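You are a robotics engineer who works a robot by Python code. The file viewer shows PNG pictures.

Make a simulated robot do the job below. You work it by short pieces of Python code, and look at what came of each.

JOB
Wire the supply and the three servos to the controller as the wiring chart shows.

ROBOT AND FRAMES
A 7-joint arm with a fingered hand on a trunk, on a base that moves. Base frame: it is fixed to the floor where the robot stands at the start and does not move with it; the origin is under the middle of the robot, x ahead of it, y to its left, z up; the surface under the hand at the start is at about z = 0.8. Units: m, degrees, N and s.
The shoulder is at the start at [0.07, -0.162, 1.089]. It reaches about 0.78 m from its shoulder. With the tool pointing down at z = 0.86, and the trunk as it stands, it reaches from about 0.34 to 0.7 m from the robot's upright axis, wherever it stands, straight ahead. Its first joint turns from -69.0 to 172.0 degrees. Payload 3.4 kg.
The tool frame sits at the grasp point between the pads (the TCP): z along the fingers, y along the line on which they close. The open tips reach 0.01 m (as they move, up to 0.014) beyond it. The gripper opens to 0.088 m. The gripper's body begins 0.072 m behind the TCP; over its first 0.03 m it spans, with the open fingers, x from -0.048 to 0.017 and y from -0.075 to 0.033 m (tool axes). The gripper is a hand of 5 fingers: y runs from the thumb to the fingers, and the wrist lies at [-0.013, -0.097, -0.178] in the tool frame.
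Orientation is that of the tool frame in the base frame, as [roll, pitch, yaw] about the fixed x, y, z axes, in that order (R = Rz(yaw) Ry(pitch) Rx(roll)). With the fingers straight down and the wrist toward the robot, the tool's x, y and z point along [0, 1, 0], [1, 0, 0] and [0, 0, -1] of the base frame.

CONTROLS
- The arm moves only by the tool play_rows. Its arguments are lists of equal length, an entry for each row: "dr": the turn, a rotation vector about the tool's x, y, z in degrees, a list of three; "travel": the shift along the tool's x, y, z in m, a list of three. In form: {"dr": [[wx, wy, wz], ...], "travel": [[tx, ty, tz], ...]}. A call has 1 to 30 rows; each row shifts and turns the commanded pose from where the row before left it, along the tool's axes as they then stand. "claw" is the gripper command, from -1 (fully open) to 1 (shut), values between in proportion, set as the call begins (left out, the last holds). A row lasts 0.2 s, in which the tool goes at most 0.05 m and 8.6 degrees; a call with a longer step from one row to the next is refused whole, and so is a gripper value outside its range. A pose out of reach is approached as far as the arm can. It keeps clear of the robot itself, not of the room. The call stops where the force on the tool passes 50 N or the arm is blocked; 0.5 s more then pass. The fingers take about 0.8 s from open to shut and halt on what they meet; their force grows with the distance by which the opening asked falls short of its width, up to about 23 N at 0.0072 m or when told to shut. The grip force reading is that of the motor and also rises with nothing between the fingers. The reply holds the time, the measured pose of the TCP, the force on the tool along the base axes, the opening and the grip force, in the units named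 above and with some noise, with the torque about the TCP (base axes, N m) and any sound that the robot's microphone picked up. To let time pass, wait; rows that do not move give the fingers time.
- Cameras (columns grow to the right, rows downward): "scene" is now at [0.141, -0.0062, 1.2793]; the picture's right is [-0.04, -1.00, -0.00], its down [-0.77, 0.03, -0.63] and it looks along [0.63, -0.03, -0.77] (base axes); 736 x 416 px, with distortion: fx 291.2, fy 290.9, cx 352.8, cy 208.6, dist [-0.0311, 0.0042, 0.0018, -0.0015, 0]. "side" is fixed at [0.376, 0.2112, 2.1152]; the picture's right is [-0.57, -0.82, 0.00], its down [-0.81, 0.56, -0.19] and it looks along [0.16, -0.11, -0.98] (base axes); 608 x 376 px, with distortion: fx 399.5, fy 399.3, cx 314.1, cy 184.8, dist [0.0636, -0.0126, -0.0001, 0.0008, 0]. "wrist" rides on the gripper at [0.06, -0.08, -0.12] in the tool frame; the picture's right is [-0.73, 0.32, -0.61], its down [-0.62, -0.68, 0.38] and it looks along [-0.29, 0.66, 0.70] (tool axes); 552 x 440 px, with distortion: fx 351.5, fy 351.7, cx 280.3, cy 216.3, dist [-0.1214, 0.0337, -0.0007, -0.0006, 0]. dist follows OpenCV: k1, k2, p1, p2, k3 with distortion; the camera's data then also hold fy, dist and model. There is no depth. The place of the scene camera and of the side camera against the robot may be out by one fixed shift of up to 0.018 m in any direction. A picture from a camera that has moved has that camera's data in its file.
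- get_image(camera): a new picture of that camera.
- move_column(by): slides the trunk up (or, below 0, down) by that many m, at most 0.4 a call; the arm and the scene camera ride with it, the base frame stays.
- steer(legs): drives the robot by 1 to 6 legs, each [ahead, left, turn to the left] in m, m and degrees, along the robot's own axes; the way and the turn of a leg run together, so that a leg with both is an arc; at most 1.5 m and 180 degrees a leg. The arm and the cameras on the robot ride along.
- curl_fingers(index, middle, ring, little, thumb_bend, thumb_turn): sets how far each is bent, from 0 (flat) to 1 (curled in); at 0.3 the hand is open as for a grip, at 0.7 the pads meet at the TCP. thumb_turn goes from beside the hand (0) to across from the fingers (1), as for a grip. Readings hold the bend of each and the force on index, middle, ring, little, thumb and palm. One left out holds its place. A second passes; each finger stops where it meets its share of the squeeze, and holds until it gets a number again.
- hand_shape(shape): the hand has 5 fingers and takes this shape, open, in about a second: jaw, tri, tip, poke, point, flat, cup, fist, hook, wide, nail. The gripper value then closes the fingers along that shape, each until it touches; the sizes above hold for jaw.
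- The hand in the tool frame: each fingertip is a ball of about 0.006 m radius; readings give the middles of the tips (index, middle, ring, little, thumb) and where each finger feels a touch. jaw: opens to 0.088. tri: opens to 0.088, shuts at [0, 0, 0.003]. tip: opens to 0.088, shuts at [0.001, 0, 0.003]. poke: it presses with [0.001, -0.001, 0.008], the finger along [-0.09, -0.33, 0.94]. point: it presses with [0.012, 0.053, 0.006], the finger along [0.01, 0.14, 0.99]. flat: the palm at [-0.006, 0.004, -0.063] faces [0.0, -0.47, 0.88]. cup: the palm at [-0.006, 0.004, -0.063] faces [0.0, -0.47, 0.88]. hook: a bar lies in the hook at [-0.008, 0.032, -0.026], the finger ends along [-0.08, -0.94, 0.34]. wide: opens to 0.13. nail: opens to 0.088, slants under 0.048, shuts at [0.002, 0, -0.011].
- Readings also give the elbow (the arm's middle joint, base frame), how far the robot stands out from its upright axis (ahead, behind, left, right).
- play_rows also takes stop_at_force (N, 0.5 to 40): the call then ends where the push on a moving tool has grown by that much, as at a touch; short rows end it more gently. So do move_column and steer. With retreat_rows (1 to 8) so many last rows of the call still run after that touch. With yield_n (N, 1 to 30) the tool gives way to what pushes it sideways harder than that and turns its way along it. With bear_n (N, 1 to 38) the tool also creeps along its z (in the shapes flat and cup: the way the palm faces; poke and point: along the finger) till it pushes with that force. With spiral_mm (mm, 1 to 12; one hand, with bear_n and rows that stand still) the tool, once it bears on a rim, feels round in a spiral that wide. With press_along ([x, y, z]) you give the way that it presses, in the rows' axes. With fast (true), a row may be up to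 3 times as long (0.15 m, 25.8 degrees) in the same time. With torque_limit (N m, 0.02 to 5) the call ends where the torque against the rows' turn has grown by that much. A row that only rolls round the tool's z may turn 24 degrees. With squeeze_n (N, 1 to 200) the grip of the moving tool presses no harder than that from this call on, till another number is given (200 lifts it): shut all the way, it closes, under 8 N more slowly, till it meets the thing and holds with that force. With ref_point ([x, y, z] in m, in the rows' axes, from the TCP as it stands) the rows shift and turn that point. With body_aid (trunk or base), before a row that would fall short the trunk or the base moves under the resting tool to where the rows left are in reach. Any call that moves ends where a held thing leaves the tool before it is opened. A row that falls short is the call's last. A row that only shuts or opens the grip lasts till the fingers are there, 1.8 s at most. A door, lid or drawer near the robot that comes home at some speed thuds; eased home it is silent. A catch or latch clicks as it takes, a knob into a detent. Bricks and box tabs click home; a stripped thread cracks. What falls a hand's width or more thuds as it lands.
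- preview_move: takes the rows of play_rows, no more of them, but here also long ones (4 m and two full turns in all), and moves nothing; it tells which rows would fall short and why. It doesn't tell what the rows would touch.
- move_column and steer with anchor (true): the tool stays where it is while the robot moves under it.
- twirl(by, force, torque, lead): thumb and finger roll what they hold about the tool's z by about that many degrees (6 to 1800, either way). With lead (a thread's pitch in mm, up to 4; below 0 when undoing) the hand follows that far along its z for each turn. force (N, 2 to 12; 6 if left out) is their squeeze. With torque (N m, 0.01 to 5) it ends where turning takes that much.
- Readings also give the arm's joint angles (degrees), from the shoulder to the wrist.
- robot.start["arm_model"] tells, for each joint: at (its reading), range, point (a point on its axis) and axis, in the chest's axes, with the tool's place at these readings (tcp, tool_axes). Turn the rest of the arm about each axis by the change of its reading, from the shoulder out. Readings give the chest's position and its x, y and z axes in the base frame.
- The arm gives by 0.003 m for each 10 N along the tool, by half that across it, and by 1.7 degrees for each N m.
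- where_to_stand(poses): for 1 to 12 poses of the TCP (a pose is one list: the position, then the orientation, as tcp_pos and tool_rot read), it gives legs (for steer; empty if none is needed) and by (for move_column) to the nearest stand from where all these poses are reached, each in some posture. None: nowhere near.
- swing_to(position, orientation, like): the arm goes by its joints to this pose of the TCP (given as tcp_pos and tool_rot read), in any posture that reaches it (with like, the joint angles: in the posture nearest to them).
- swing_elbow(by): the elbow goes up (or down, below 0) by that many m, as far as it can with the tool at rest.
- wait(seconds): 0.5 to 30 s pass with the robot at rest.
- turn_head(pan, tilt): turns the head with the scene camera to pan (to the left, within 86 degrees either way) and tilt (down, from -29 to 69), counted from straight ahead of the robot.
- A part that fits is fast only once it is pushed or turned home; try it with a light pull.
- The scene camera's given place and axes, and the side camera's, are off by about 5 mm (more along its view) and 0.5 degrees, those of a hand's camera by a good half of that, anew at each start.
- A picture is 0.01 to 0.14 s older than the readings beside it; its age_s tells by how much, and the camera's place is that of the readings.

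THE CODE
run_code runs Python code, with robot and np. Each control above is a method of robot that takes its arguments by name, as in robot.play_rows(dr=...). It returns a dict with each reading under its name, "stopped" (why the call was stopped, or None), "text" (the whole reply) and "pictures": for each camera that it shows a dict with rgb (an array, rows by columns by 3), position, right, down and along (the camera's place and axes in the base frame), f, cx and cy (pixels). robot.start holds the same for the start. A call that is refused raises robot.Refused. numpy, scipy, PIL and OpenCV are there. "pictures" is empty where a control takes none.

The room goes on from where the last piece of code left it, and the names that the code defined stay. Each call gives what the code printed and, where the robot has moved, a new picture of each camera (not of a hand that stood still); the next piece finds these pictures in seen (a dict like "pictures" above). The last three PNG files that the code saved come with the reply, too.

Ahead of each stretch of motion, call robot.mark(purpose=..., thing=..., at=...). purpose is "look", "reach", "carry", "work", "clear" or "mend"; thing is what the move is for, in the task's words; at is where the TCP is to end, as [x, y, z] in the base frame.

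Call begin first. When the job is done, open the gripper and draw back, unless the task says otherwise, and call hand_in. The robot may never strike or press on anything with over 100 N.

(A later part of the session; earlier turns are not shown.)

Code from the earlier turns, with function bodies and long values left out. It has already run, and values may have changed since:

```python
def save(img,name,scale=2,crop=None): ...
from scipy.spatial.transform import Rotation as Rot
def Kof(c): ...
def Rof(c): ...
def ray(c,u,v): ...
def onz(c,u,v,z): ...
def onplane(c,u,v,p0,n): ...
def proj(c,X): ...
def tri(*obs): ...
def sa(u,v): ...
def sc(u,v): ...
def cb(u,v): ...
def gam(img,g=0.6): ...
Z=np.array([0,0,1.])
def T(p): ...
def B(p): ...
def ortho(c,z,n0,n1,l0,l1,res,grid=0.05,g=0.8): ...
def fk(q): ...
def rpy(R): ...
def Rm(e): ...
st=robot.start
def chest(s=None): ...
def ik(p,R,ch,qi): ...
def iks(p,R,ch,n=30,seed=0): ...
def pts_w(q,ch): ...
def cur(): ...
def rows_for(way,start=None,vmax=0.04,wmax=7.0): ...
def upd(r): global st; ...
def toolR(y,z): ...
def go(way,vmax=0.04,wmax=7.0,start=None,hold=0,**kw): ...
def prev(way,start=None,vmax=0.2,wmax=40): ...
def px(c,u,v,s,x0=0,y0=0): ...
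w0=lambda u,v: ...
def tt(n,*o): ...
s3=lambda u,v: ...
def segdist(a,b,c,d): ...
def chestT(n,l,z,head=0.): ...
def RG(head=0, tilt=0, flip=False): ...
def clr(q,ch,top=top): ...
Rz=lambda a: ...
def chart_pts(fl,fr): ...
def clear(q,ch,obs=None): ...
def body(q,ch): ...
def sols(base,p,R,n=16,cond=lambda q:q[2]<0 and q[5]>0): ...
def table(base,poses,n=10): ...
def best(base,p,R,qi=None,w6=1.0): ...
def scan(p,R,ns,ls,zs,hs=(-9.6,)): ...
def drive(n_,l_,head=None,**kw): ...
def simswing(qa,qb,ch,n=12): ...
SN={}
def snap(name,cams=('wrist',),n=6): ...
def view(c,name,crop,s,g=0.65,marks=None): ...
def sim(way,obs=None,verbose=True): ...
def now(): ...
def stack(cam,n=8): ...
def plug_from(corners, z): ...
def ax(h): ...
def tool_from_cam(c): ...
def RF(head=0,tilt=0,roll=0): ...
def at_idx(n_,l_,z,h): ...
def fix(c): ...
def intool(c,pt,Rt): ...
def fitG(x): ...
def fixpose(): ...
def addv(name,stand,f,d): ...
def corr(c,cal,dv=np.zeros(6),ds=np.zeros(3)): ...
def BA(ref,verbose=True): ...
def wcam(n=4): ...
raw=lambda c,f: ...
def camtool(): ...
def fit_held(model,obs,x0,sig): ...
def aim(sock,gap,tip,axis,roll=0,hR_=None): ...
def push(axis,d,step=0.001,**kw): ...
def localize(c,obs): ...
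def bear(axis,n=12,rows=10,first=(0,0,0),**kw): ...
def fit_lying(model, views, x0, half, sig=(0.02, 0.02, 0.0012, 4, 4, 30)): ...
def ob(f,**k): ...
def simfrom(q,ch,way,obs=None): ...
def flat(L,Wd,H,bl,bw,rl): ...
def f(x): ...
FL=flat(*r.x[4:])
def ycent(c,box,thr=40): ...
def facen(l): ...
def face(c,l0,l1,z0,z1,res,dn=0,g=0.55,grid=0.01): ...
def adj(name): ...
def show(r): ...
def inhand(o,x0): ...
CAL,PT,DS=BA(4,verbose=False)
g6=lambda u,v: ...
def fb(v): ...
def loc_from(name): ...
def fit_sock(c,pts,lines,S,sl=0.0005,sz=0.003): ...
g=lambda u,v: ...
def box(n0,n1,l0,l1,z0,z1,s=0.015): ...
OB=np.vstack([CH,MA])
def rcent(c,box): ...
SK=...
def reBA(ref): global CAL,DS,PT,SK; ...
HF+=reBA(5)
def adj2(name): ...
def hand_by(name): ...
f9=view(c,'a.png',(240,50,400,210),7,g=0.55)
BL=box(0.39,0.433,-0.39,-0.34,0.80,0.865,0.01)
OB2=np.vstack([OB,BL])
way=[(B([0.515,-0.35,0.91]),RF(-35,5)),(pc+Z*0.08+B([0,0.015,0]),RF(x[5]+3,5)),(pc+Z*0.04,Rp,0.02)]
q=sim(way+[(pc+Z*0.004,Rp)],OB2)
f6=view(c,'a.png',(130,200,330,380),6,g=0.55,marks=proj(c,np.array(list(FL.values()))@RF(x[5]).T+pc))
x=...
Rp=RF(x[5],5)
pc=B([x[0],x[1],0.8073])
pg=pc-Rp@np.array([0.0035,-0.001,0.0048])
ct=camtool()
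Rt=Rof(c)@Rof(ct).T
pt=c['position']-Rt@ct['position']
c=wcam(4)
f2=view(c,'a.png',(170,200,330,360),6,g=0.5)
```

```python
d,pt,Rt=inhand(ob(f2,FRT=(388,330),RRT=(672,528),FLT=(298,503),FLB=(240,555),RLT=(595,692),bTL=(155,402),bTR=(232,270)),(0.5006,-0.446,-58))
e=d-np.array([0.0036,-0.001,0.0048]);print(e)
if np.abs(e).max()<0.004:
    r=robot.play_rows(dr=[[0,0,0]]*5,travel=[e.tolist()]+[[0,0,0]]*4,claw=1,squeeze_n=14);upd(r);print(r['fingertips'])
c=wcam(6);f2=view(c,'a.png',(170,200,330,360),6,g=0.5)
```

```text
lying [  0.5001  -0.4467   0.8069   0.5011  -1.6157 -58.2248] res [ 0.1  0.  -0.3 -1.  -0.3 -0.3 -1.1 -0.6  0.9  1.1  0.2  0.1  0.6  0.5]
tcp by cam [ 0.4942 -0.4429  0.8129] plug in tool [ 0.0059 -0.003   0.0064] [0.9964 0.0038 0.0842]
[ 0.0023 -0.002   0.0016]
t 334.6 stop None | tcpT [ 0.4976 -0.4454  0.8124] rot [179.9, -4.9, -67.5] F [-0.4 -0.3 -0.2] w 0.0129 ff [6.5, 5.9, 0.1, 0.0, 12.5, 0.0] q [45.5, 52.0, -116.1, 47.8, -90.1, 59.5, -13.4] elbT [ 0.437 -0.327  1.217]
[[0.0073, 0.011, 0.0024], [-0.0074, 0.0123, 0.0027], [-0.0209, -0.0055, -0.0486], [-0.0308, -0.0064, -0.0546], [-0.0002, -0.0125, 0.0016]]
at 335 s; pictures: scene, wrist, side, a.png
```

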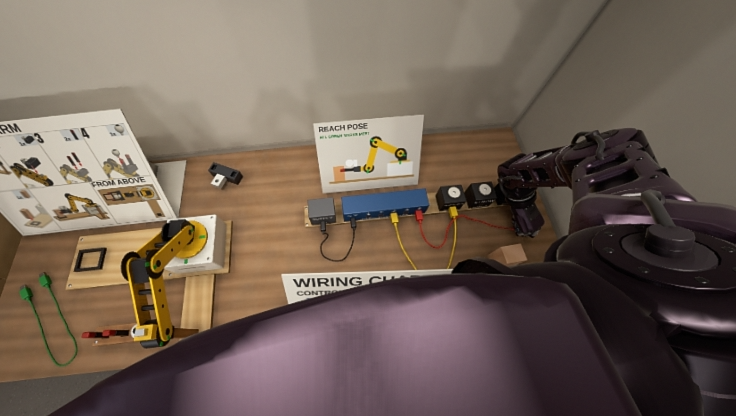

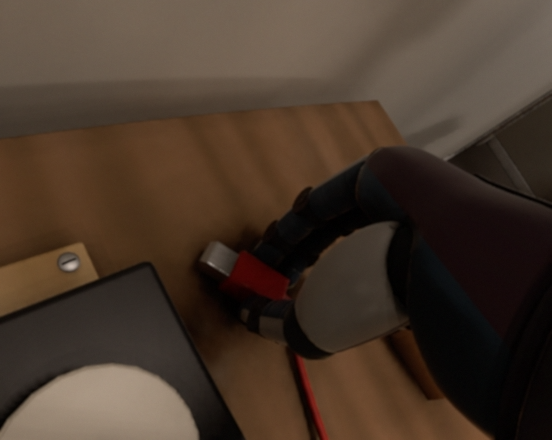

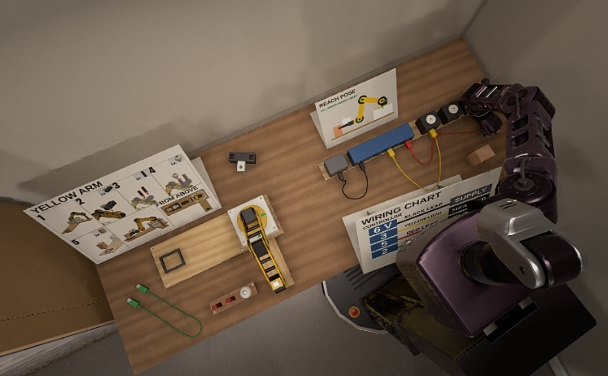

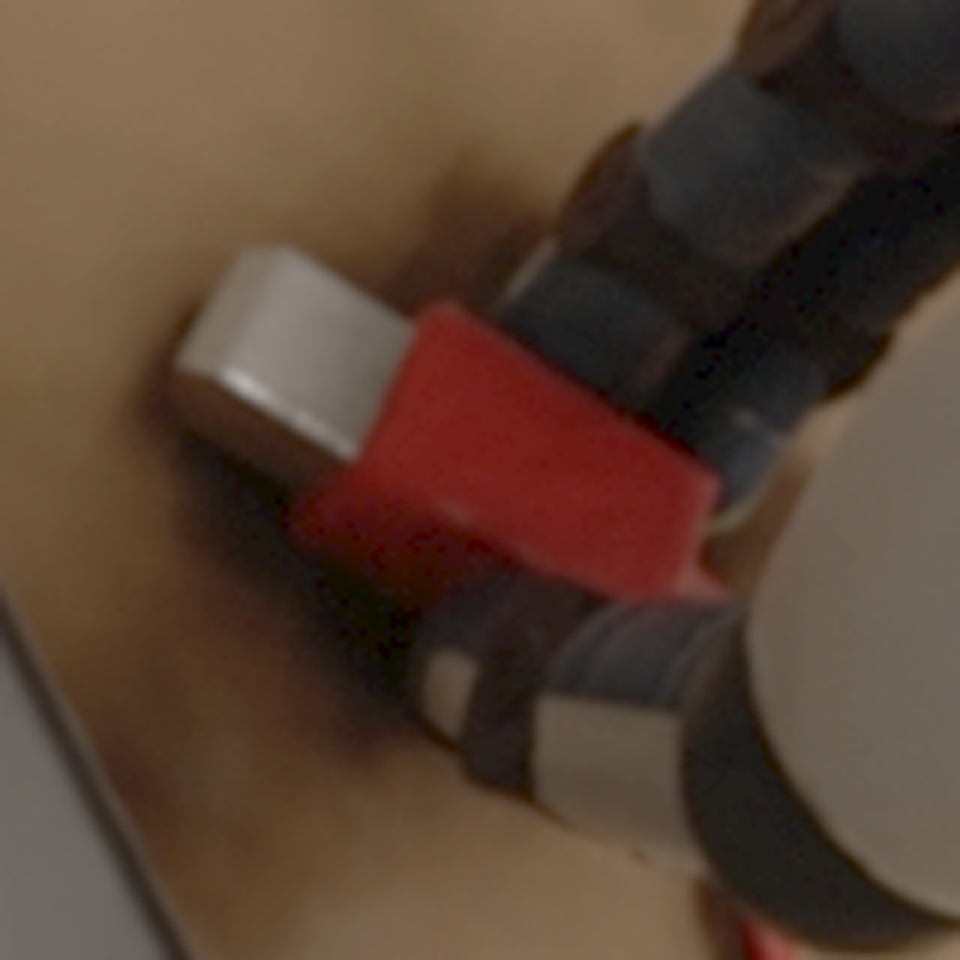

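```python
hp,hR=fit_held(FL,ob(f2,FRT=(440,292),RRT=(730,480),FLT=(358,467),FLB=(288,528),bTL=(215,372),bTR=(290,243))[1],[0.004,-0.0005,0.003,0,-5,-1.5],np.array([.003,.0005,.002,6,3,3]))
tip=hp+hR@np.array(FL['tip']);AX=hR[:,0]
p,R=aim(SK['SB'],0.016,tip,AX);print(T(p))
robot.mark(purpose='carry',thing='red lead to ELBOW',at=p.tolist())
p0,R0=cur()
way=[(p0+Z*0.022,R0,0.012),(B([0.503,-0.40,0.85]),RF(-28,6)),(p-0.006*B(ax(HF))+Z*0.004,R,0.015),(p,R,0.005)]
q=sim(way,OB2);r=go(way);now()
snap('r8',n=8);c=SN['r8']['wrist'];cc=corr(c,CAL)
ks=['aFR','aBR','h2','h3','bBL','bFL','bFR','bBR','bFLb','dBL','dFR','dFL','dBR']
f7=view(c,'a.png',(0,0,340,340),3.6,g=0.55,marks=proj(cc,[PT[k] for k in ks]))
f7b=view(c,'b.png',(170,220,310,330),8,g=0.5)
```

```text
held [ 0.0048 -0.0005  0.002   2.0305 -6.5778 -1.4713] res [ 0.3  0.5 -0.4  0.2  0.3  0.1  0.5 -0.7 -0.1  0.1 -0.6 -0.2  0.3  0.  -0.5  0.3 -0.5  0. ]
  tip [ 0.0303 -0.0011  0.0049] axis [ 0.9931 -0.0255  0.1146]
[ 0.5122 -0.3519  0.8369]
  sim [ 0.498 -0.445  0.834] [  49.   56. -117.   55.  -93.   61.  -10.] [ 0.43 -0.35  1.24] ('fing', 0.039, 'wall', 0.083)
  sim [ 0.503 -0.4    0.85 ] [  56.   61. -124.   83. -124.   62.    0.] [ 0.43 -0.36  1.26] ('fing', 0.026, 'wall', 0.115)
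  sim [ 0.506 -0.352  0.841] [  56.   58. -130.   93. -148.   65.    2.] [ 0.44 -0.36  1.26] ('hand', 0.029, 'wall', 0.144)
  sim [ 0.512 -0.352  0.837] [  55.   57. -130.   91. -147.   64.    1.] [ 0.44 -0.35  1.25] ('hand', 0.031, 'wall', 0.148)
  worst ('fing', 0.024) wall 0.083
t 337.6 stop None | tcpT [ 0.5119 -0.3515  0.8364] rot [179.9, -6.5, -10.5] F [ 0.6 -0.3 -1. ] w 0.0102 ff [7.0, 5.9, 0.0, 0.1, 12.9, 0.0] q [53.2, 57.9, -126.2, 91.1, -147.8, 65.4, -0.2] elbT [ 0.434 -0.353  1.25 ]
  now ('fore2', 0.085, 'wall', 0.147)
at 338 s; pictures: scene, wrist, side, a.png, b.png
```

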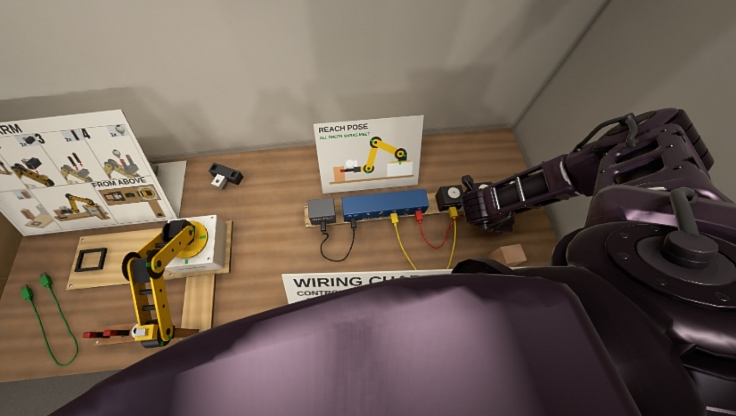

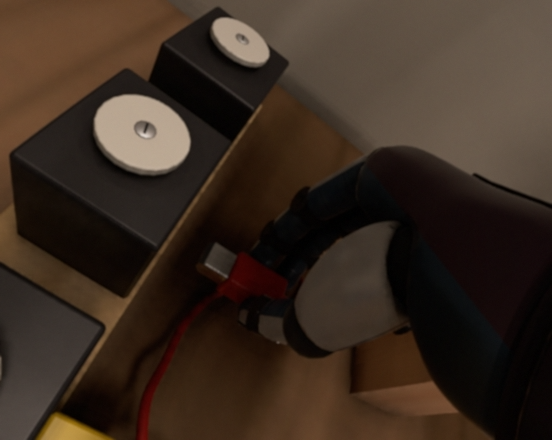

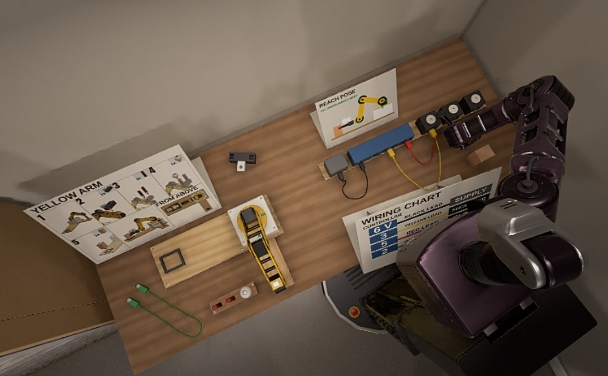

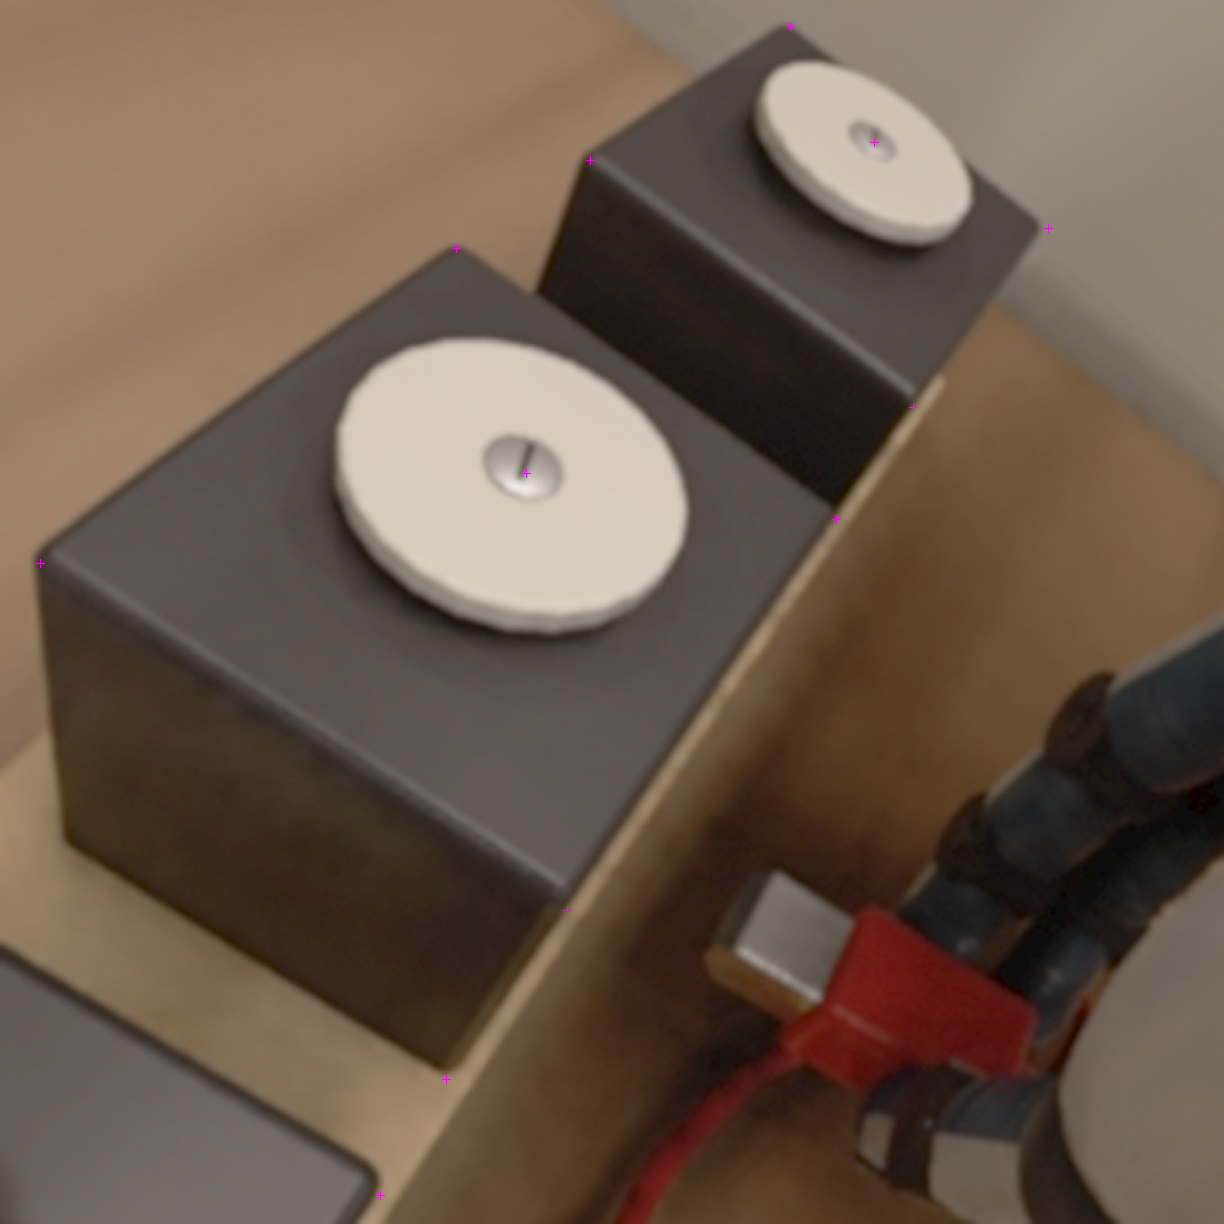

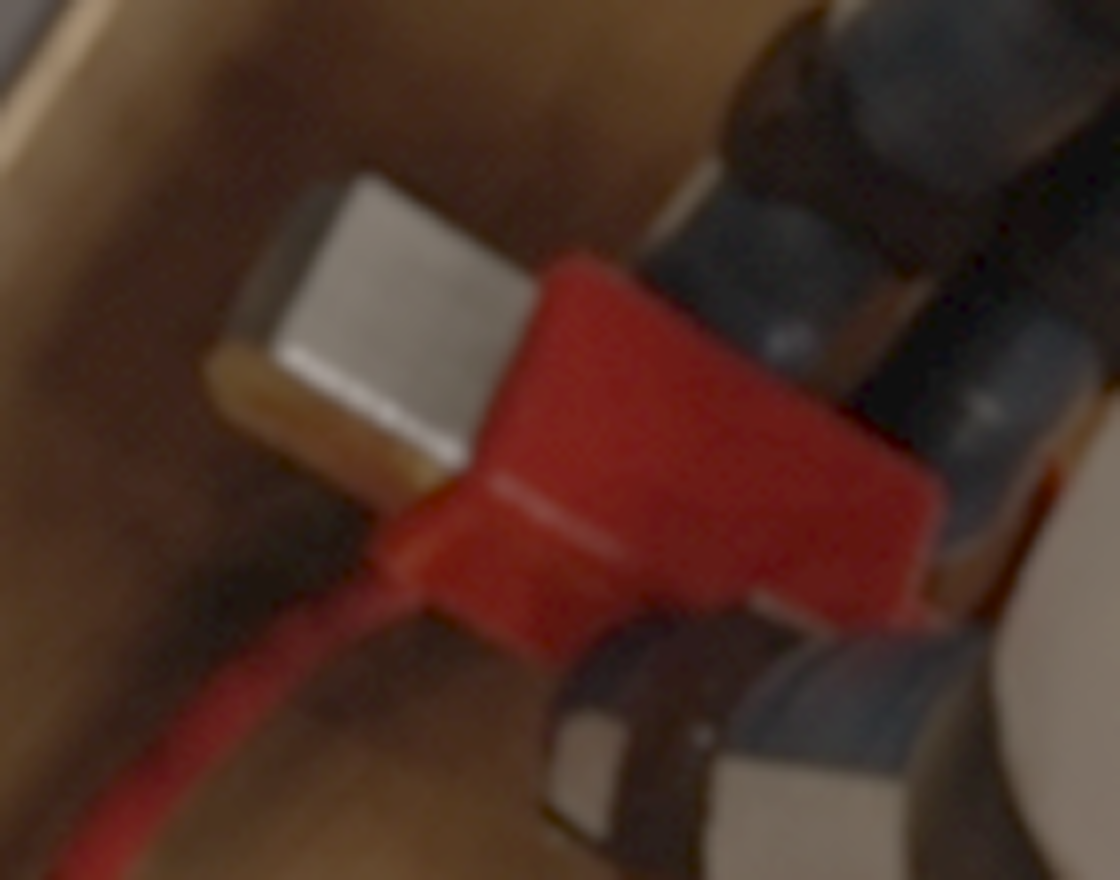

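```python
addv('r8',6,f7,dict(bBL=(40,554),bBR=(456,242),bFL=(568,898),bFR=(836,512),bFLb=(448,1073),h2=(526,464),dBL=(587,154),dBR=(786,22),dFL=(916,394),dFR=(1044,226),h3=(874,138),aFR=(383,1176)))
HF+=reBA(6)
pl,Rl=hand_by('r8')
oh=ob(f7b,FRT=(568,240),RRT=(955,488),FLT=(466,470),FLB=(362,558),bTL=(272,350),bTR=(368,168))[1]
hp,hR=fit_held(FL,oh,[0.0045,-0.0007,0.0025,1,-6,-1.5],np.array([.003,.0005,.001,3,3,3]));tip=hp+hR@np.array(FL['tip']);AX=hR[:,0]
print('tip now',T(pl+Rl@tip),'axis',T(Rl@AX),'B centre',T((PT['bFL']+PT['bFR'])/2),T(PT['h2']),st['fingertips'])
def campose(n=6):
    c=wcam(n);ct=camtool();Rt=Rof(c)@Rof(ct).T;return c['position']-Rt@ct['position'],Rt
c8=corr(SN['r8']['wrist'],CAL);Rt=Rof(c8)@Rof(camtool()).T;pt=c8['position']-Rt@camtool()['position'];OFF=(pl+Rl@tip)-(pt+Rt@tip);print('off',T(OFF))
hR2=Rot.from_euler('xyz',[1.0,*Rot.from_matrix(hR).as_euler('xyz',degrees=True)[1:]],degrees=True).as_matrix()
p1,R1=aim(SK['SB'],0.0035,tip,AX,hR_=hR2);print(T(p1-pl))
robot.mark(purpose='work',thing='red lead into ELBOW',at=aim(SK['SB'],-0.0125,tip,AX,hR_=hR2)[0].tolist())
r=go([(p1,R1)],start=(pl,Rl),vmax=0.004)
pt,Rt=campose();print('tip',T(pt+Rt@tip+OFF),'target',T(SK['SB']),'reading',T(cur()[0]+cur()[1]@tip+OFF))
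c=wcam(4);f_=view(c,'b.png',(170,220,310,330),8,g=0.5)
```

```text
shift [ 0.0006 -0.0007  0.    ] -0.01423354263898719 {'s2': array([ 0.5554, -0.081 ,  0.8355]), 's5': array([ 0.5567, -0.1794,  0.8354]), 'SB': array([ 0.5594, -0.3515,  0.8355]), 'SD': array([ 0.5604, -0.4334,  0.8356])}
r8 [ 0.07  0.12 -0.22 -0.05 -0.04 -0.05]
held [ 0.0051 -0.001   0.0028  2.6096 -5.9718 -2.0605] res [ 0.4  0.3 -0.5 -0.  -0.2  0.4  1.2 -1.3 -0.3 -0.3 -0.5  0.5  0.2 -0.6  0.3  0.5  0.  -0.2]
  tip [ 0.0306 -0.0019  0.0054] axis [ 0.9939 -0.0358  0.104 ]
tip now [ 0.5436 -0.3502  0.8333] axis [0.9997 0.0204 0.0105] B centre [ 0.5596 -0.3517  0.8657] [ 0.5837 -0.3516  0.8745] [[0.0078, 0.0108, 0.0036], [-0.0077, 0.0117, 0.0028], [-0.0208, -0.0039, -0.0552], [-0.0311, -0.0038, -0.0592], [0.0001, -0.0121, 0.0024]]
off [ 0.0001  0.     -0.0002]
[ 0.0123 -0.0012  0.0026]
t 338.7 stop None | tcpT [ 0.5243 -0.3525  0.8385] rot [179.4, -6.4, -10.5] F [-0.7 -0.4 -0.1] w 0.0102 ff [7.0, 6.0, 0.0, 0.0, 12.9, 0.0] q [54.2, 57.2, -125.6, 89.5, -146.1, 65.5, -2.3] elbT [ 0.44  -0.349  1.251]
tip [ 0.5568 -0.349   0.8354] target [ 0.5594 -0.3515  0.8355] reading [ 0.5554 -0.351   0.8363]
at 339 s; pictures: scene, wrist, side, b.png
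```

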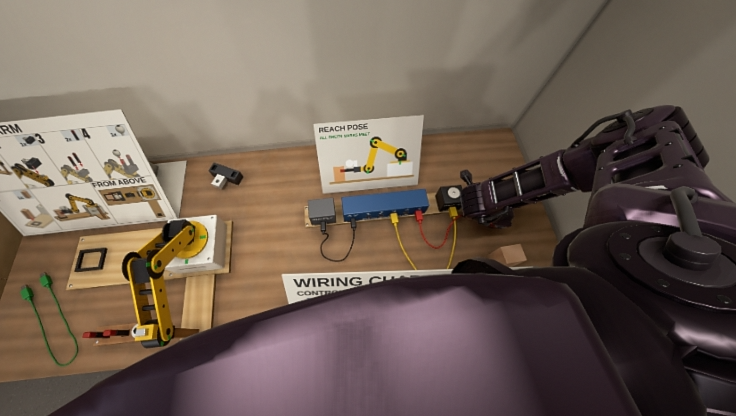

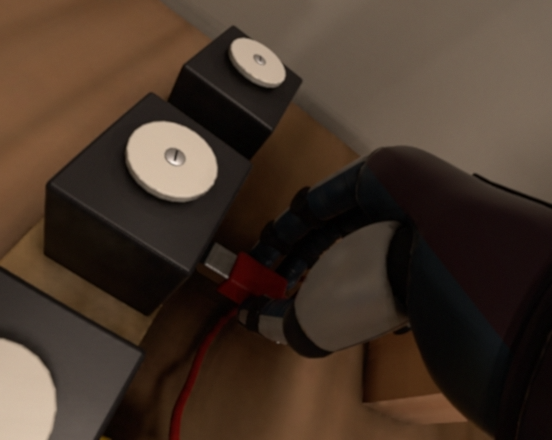

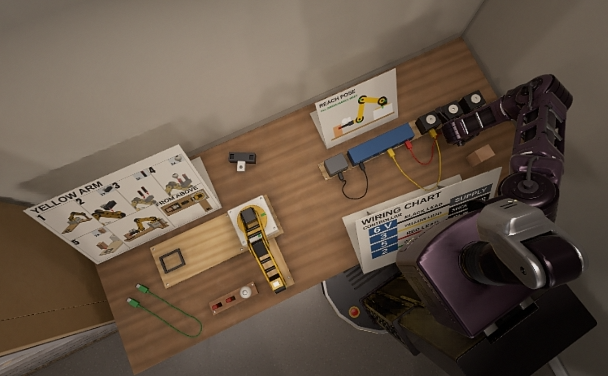

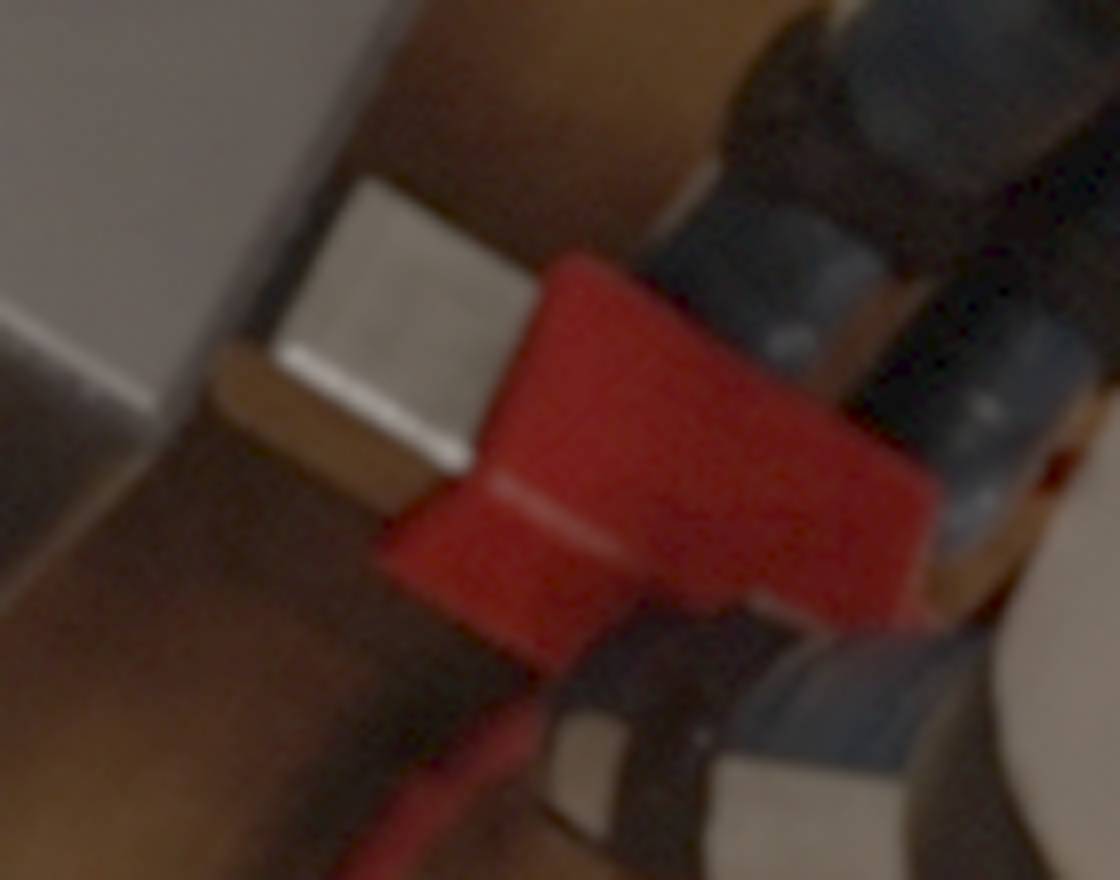

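```python
snap('r9',n=6);c=SN['r9']['wrist'];cc=corr(c,CAL)
f7=view(c,'a.png',(20,10,340,360),3.5,g=0.55,marks=proj(cc,[PT[k] for k in ks]))
```

```text
at 339 s; pictures: a.png
```

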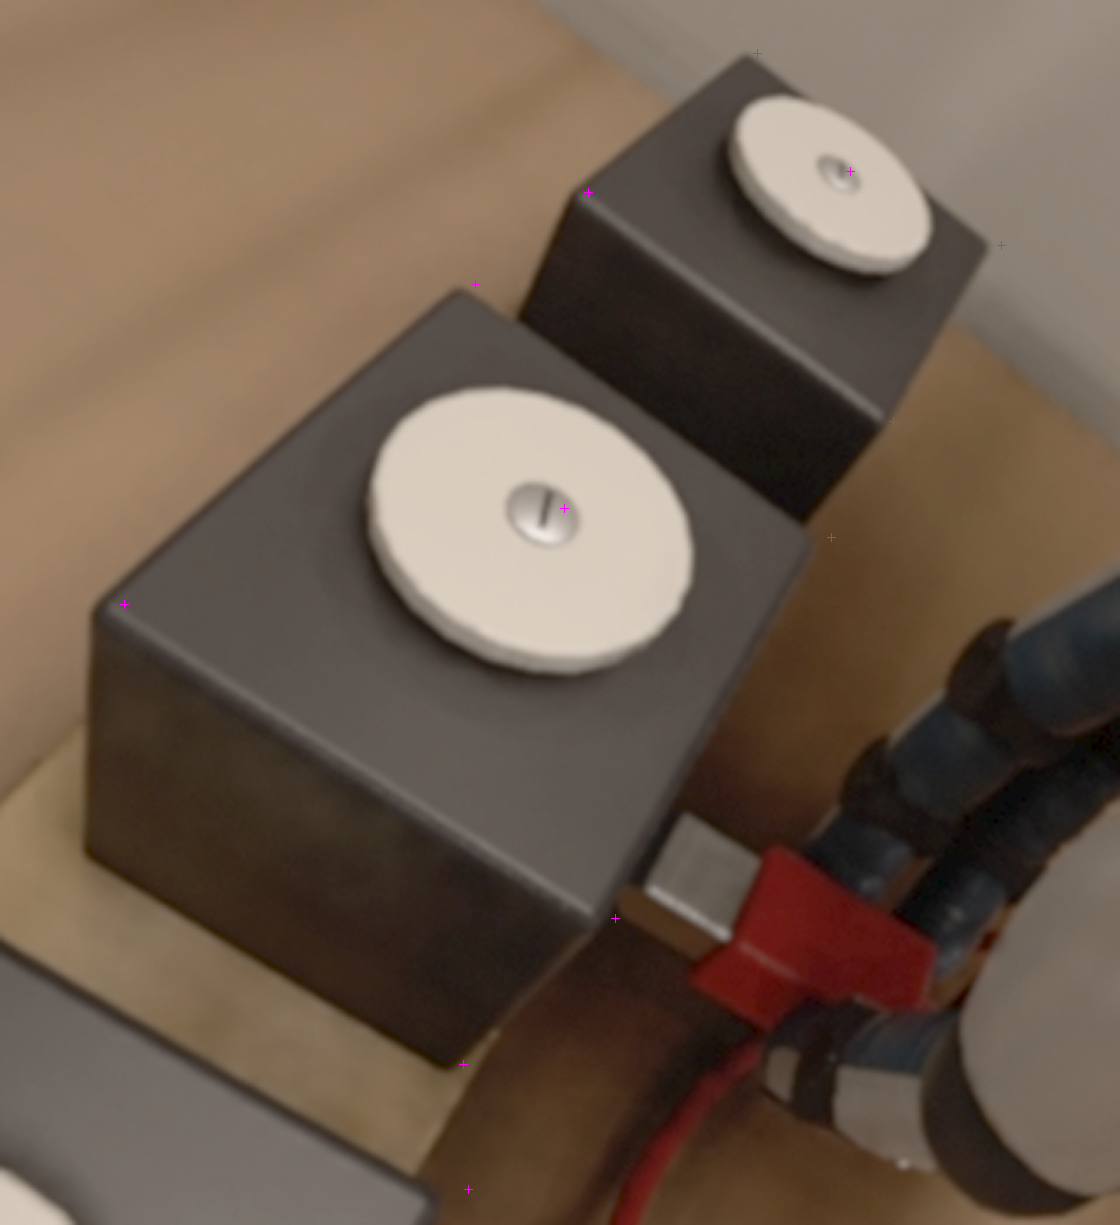

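```python
addv('r9',6,f7,dict(bBL=(96,606),bBR=(460,285),bFL=(594,920),bFR=(814,540),bFLb=(446,1070),h2=(546,510),dBL=(577,190),dBR=(746,53),dFL=(884,418),dFR=(991,244),h3=(840,171),aFR=(440,1200)))
pl,Rl=hand_by('r9');tw=pl+Rl@tip;print('tip',T(tw),'target',T(SK['SB']),'axis',T(Rl@AX))
e=T(SK['SB']-tw);e[0]=0;print(e)
if np.abs(e).max()<0.002:
    AX=Rl.T@B(ax(HF))
    r=robot.play_rows(dr=[[0,0,0]]*14,travel=[(Rl.T@B(e)).tolist()]+[(AX*0.001).tolist()]*13,stop_at_force=6);upd(r)
    p,R=fixpose();print('tip',T(p+R@tip),T(r['wrist_force']),r['wrist_torque'])
    c=wcam(4);f_=view(c,'b.png',(200,220,320,340),8,g=0.45)
```

```text
r9 [-1.61 -1.14 -0.04 -0.05  0.02  0.09]
tip [ 0.5554 -0.3506  0.8356] target [ 0.5594 -0.3515  0.8355] axis [0.9998 0.0194 0.0074]
[ 0.     -0.0009 -0.0001]
t 341.7 stop None | tcpT [ 0.5356 -0.3539  0.8392] rot [179.4, -6.2, -11.1] F [-6.  -0.6 -0.1] w 0.0105 ff [6.9, 6.8, 0.1, 0.1, 14.3, 0.0] q [54.7, 56.5, -124.9, 86.9, -143.8, 64.4, -4.8] elbT [ 0.444 -0.346  1.249]
tip [ 0.5665 -0.3526  0.8365] [-5.9822 -0.6108 -0.1   ] [0.0, -0.02, 0.04]
at 342 s; pictures: scene, wrist, side, b.png
```

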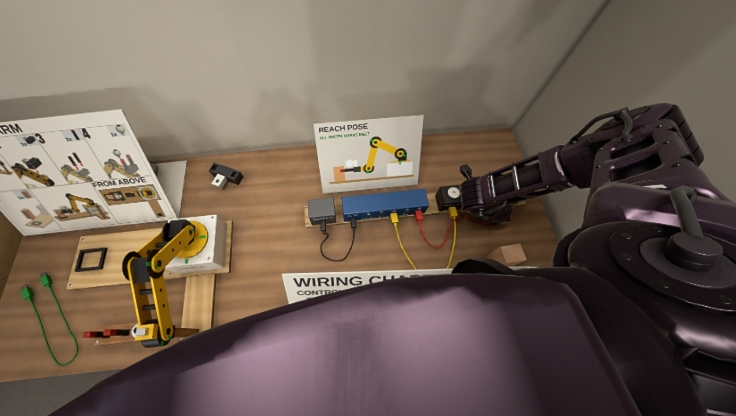

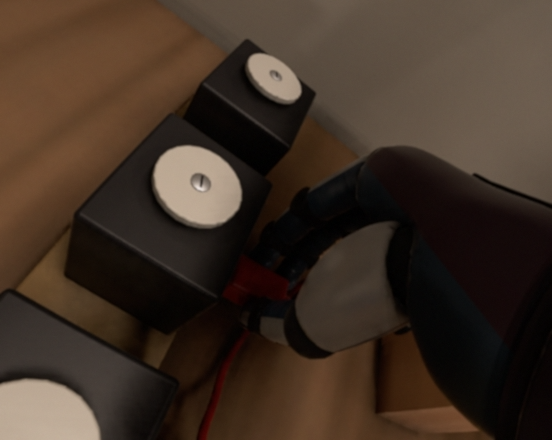

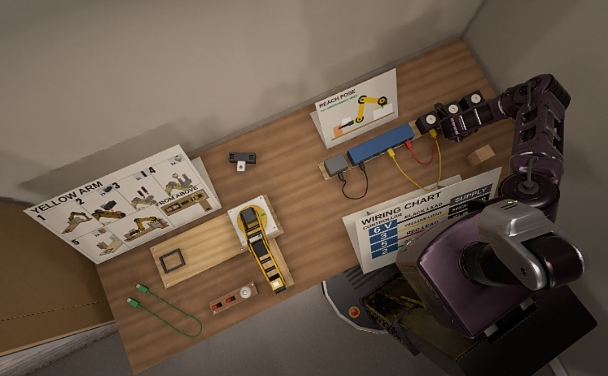

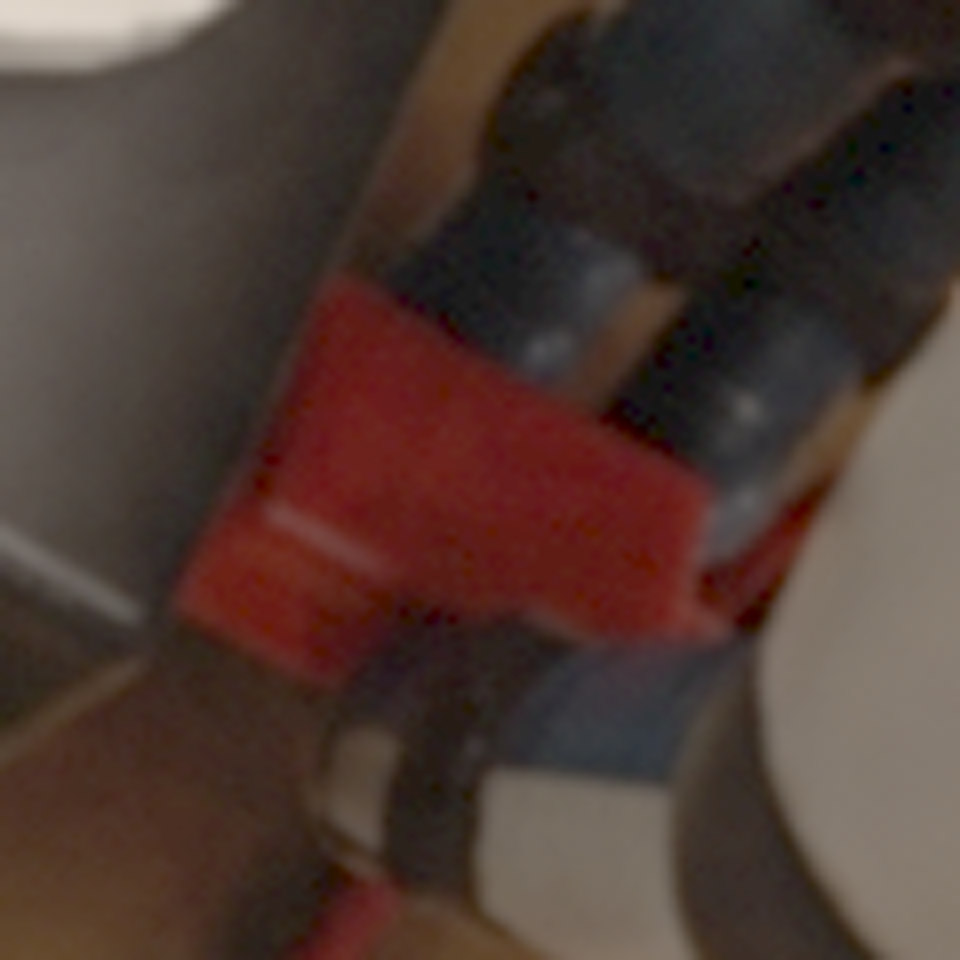

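```python
r=robot.play_rows(dr=[[0,0,0]]*11,travel=[[0,-0.0004,0]]*4+[[0,0,0]]*7,bear_n=22,press_along=AX.tolist(),squeeze_n=200);upd(r);print(r['fingertips'],r['wrist_torque'],r.get('mean force'))
c=wcam(4);f_=view(c,'b.png',(200,220,320,340),8,g=0.45)
```

```text
t 344.1 stop None | tcpT [ 0.5483 -0.3527  0.8383] rot [179.2, -5.8, -11.5] F [-20.4   1.5   2. ] w 0.01 ff [24.7, 10.4, 0.0, 0.1, 23.9, 0.0] q [55.3, 54.8, -124.1, 83.5, -140.7, 63.8, -7.7] elbT [ 0.448 -0.341  1.248]
   >>> heard: snap
[[0.0071, 0.0093, 0.0033], [-0.0092, 0.0117, 0.0031], [-0.0208, -0.0039, -0.0552], [-0.0311, -0.0038, -0.0592], [-0.0051, -0.0123, 0.0017]] [0.0, -0.05, -0.22] [-16.01, 3.5, 1.25]
at 344 s; pictures: scene, wrist, side, b.png
```

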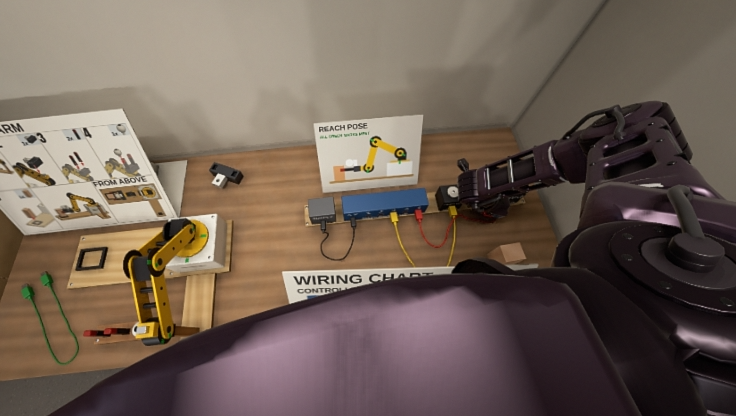

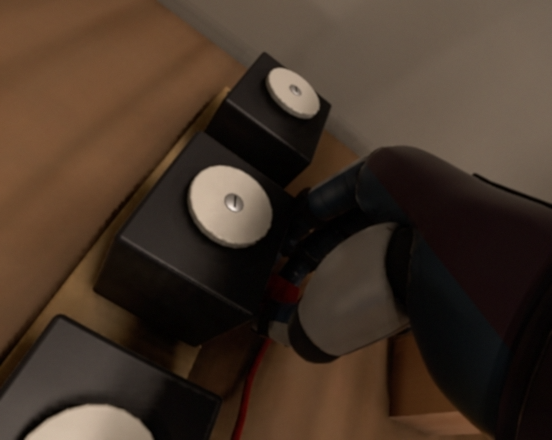

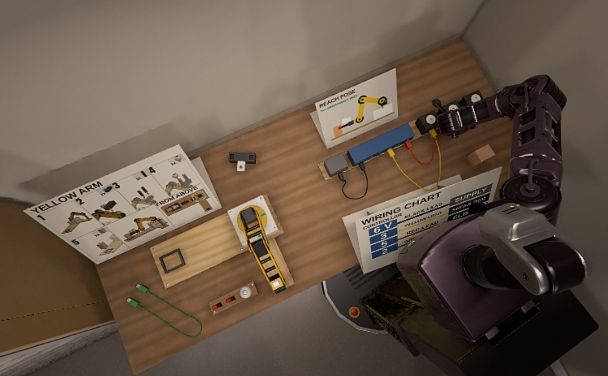

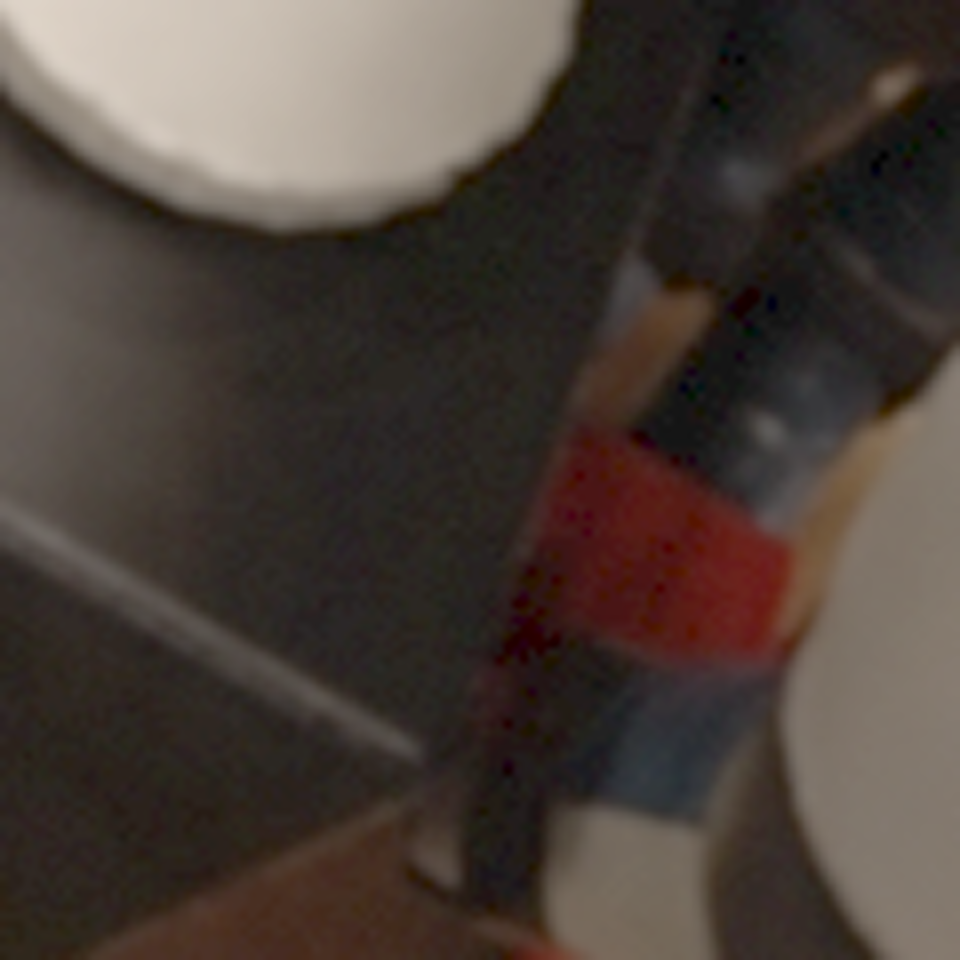

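```python
robot.mark(purpose='clear',thing='red lead in ELBOW',at=B([0.515,-0.34,0.92]).tolist())
d=-AX*0.0041+np.array([0,0.0002,0])
r=robot.play_rows(dr=[[0,0,0]]*4,travel=[d.tolist()]*4);upd(r)
p,R=cur()
r=go([(p-0.003*B(ax(HF)),R)],hold=1,claw=0.3)
r=go([(B([0.534,-0.352,0.85]),R,0.008),(B([0.515,-0.34,0.92]),RF(3,5,5),0.025)])
snap('r10',cams=('wrist','scene','side'),n=6);c=corr(SN['r10']['wrist'],CAL)
cs=fix(SN['r10']['side']);fs=view(cs,'b.png',(0,150,220,376),5,g=0.6)
b=fix(SN['r10']['scene']);fc=view(b,'c.png',(380,160,560,290),7,g=0.7)
c0=corr(SN['r0']['wrist'],CAL);f0=view(c0,'a.png',(240,0,552,160),4,g=0.6)
```

```text
t 345.2 stop None | tcpT [ 0.5452 -0.352   0.838 ] rot [179.3, -6.5, -10.6] F [ 1.6 -1.9  1.2] w 0.0099 ff [13.2, 10.3, 0.0, 0.0, 21.5, 0.1] q [54.8, 56.0, -124.2, 86.0, -143.7, 64.5, -5.6] elbT [ 0.448 -0.341  1.247]
t 346.1 stop None | tcpT [ 0.5395 -0.3522  0.8375] rot [179.2, -6.5, -10.6] F [0.1 0.6 0.2] w 0.0298 ff [0.0, 0.1, 0.1, 0.0, 0.0, 0.1] q [54.4, 56.2, -124.3, 86.6, -144.2, 64.7, -5.1] elbT [ 0.445 -0.344  1.247]
t 347.7 stop None | tcpT [ 0.516  -0.3405  0.9215] rot [-174.9, -4.9, -6.6] F [ 0.2  0.3 -0.2] w 0.0318 ff [0.0, 0.0, 0.0, 0.0, 0.0, 0.0] q [64.9, 73.5, -123.6, 111.0, -146.5, 70.8, -14.3] elbT [ 0.399 -0.397  1.314]
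at 348 s; pictures: scene, wrist, side, b.png, c.png, a.png
```

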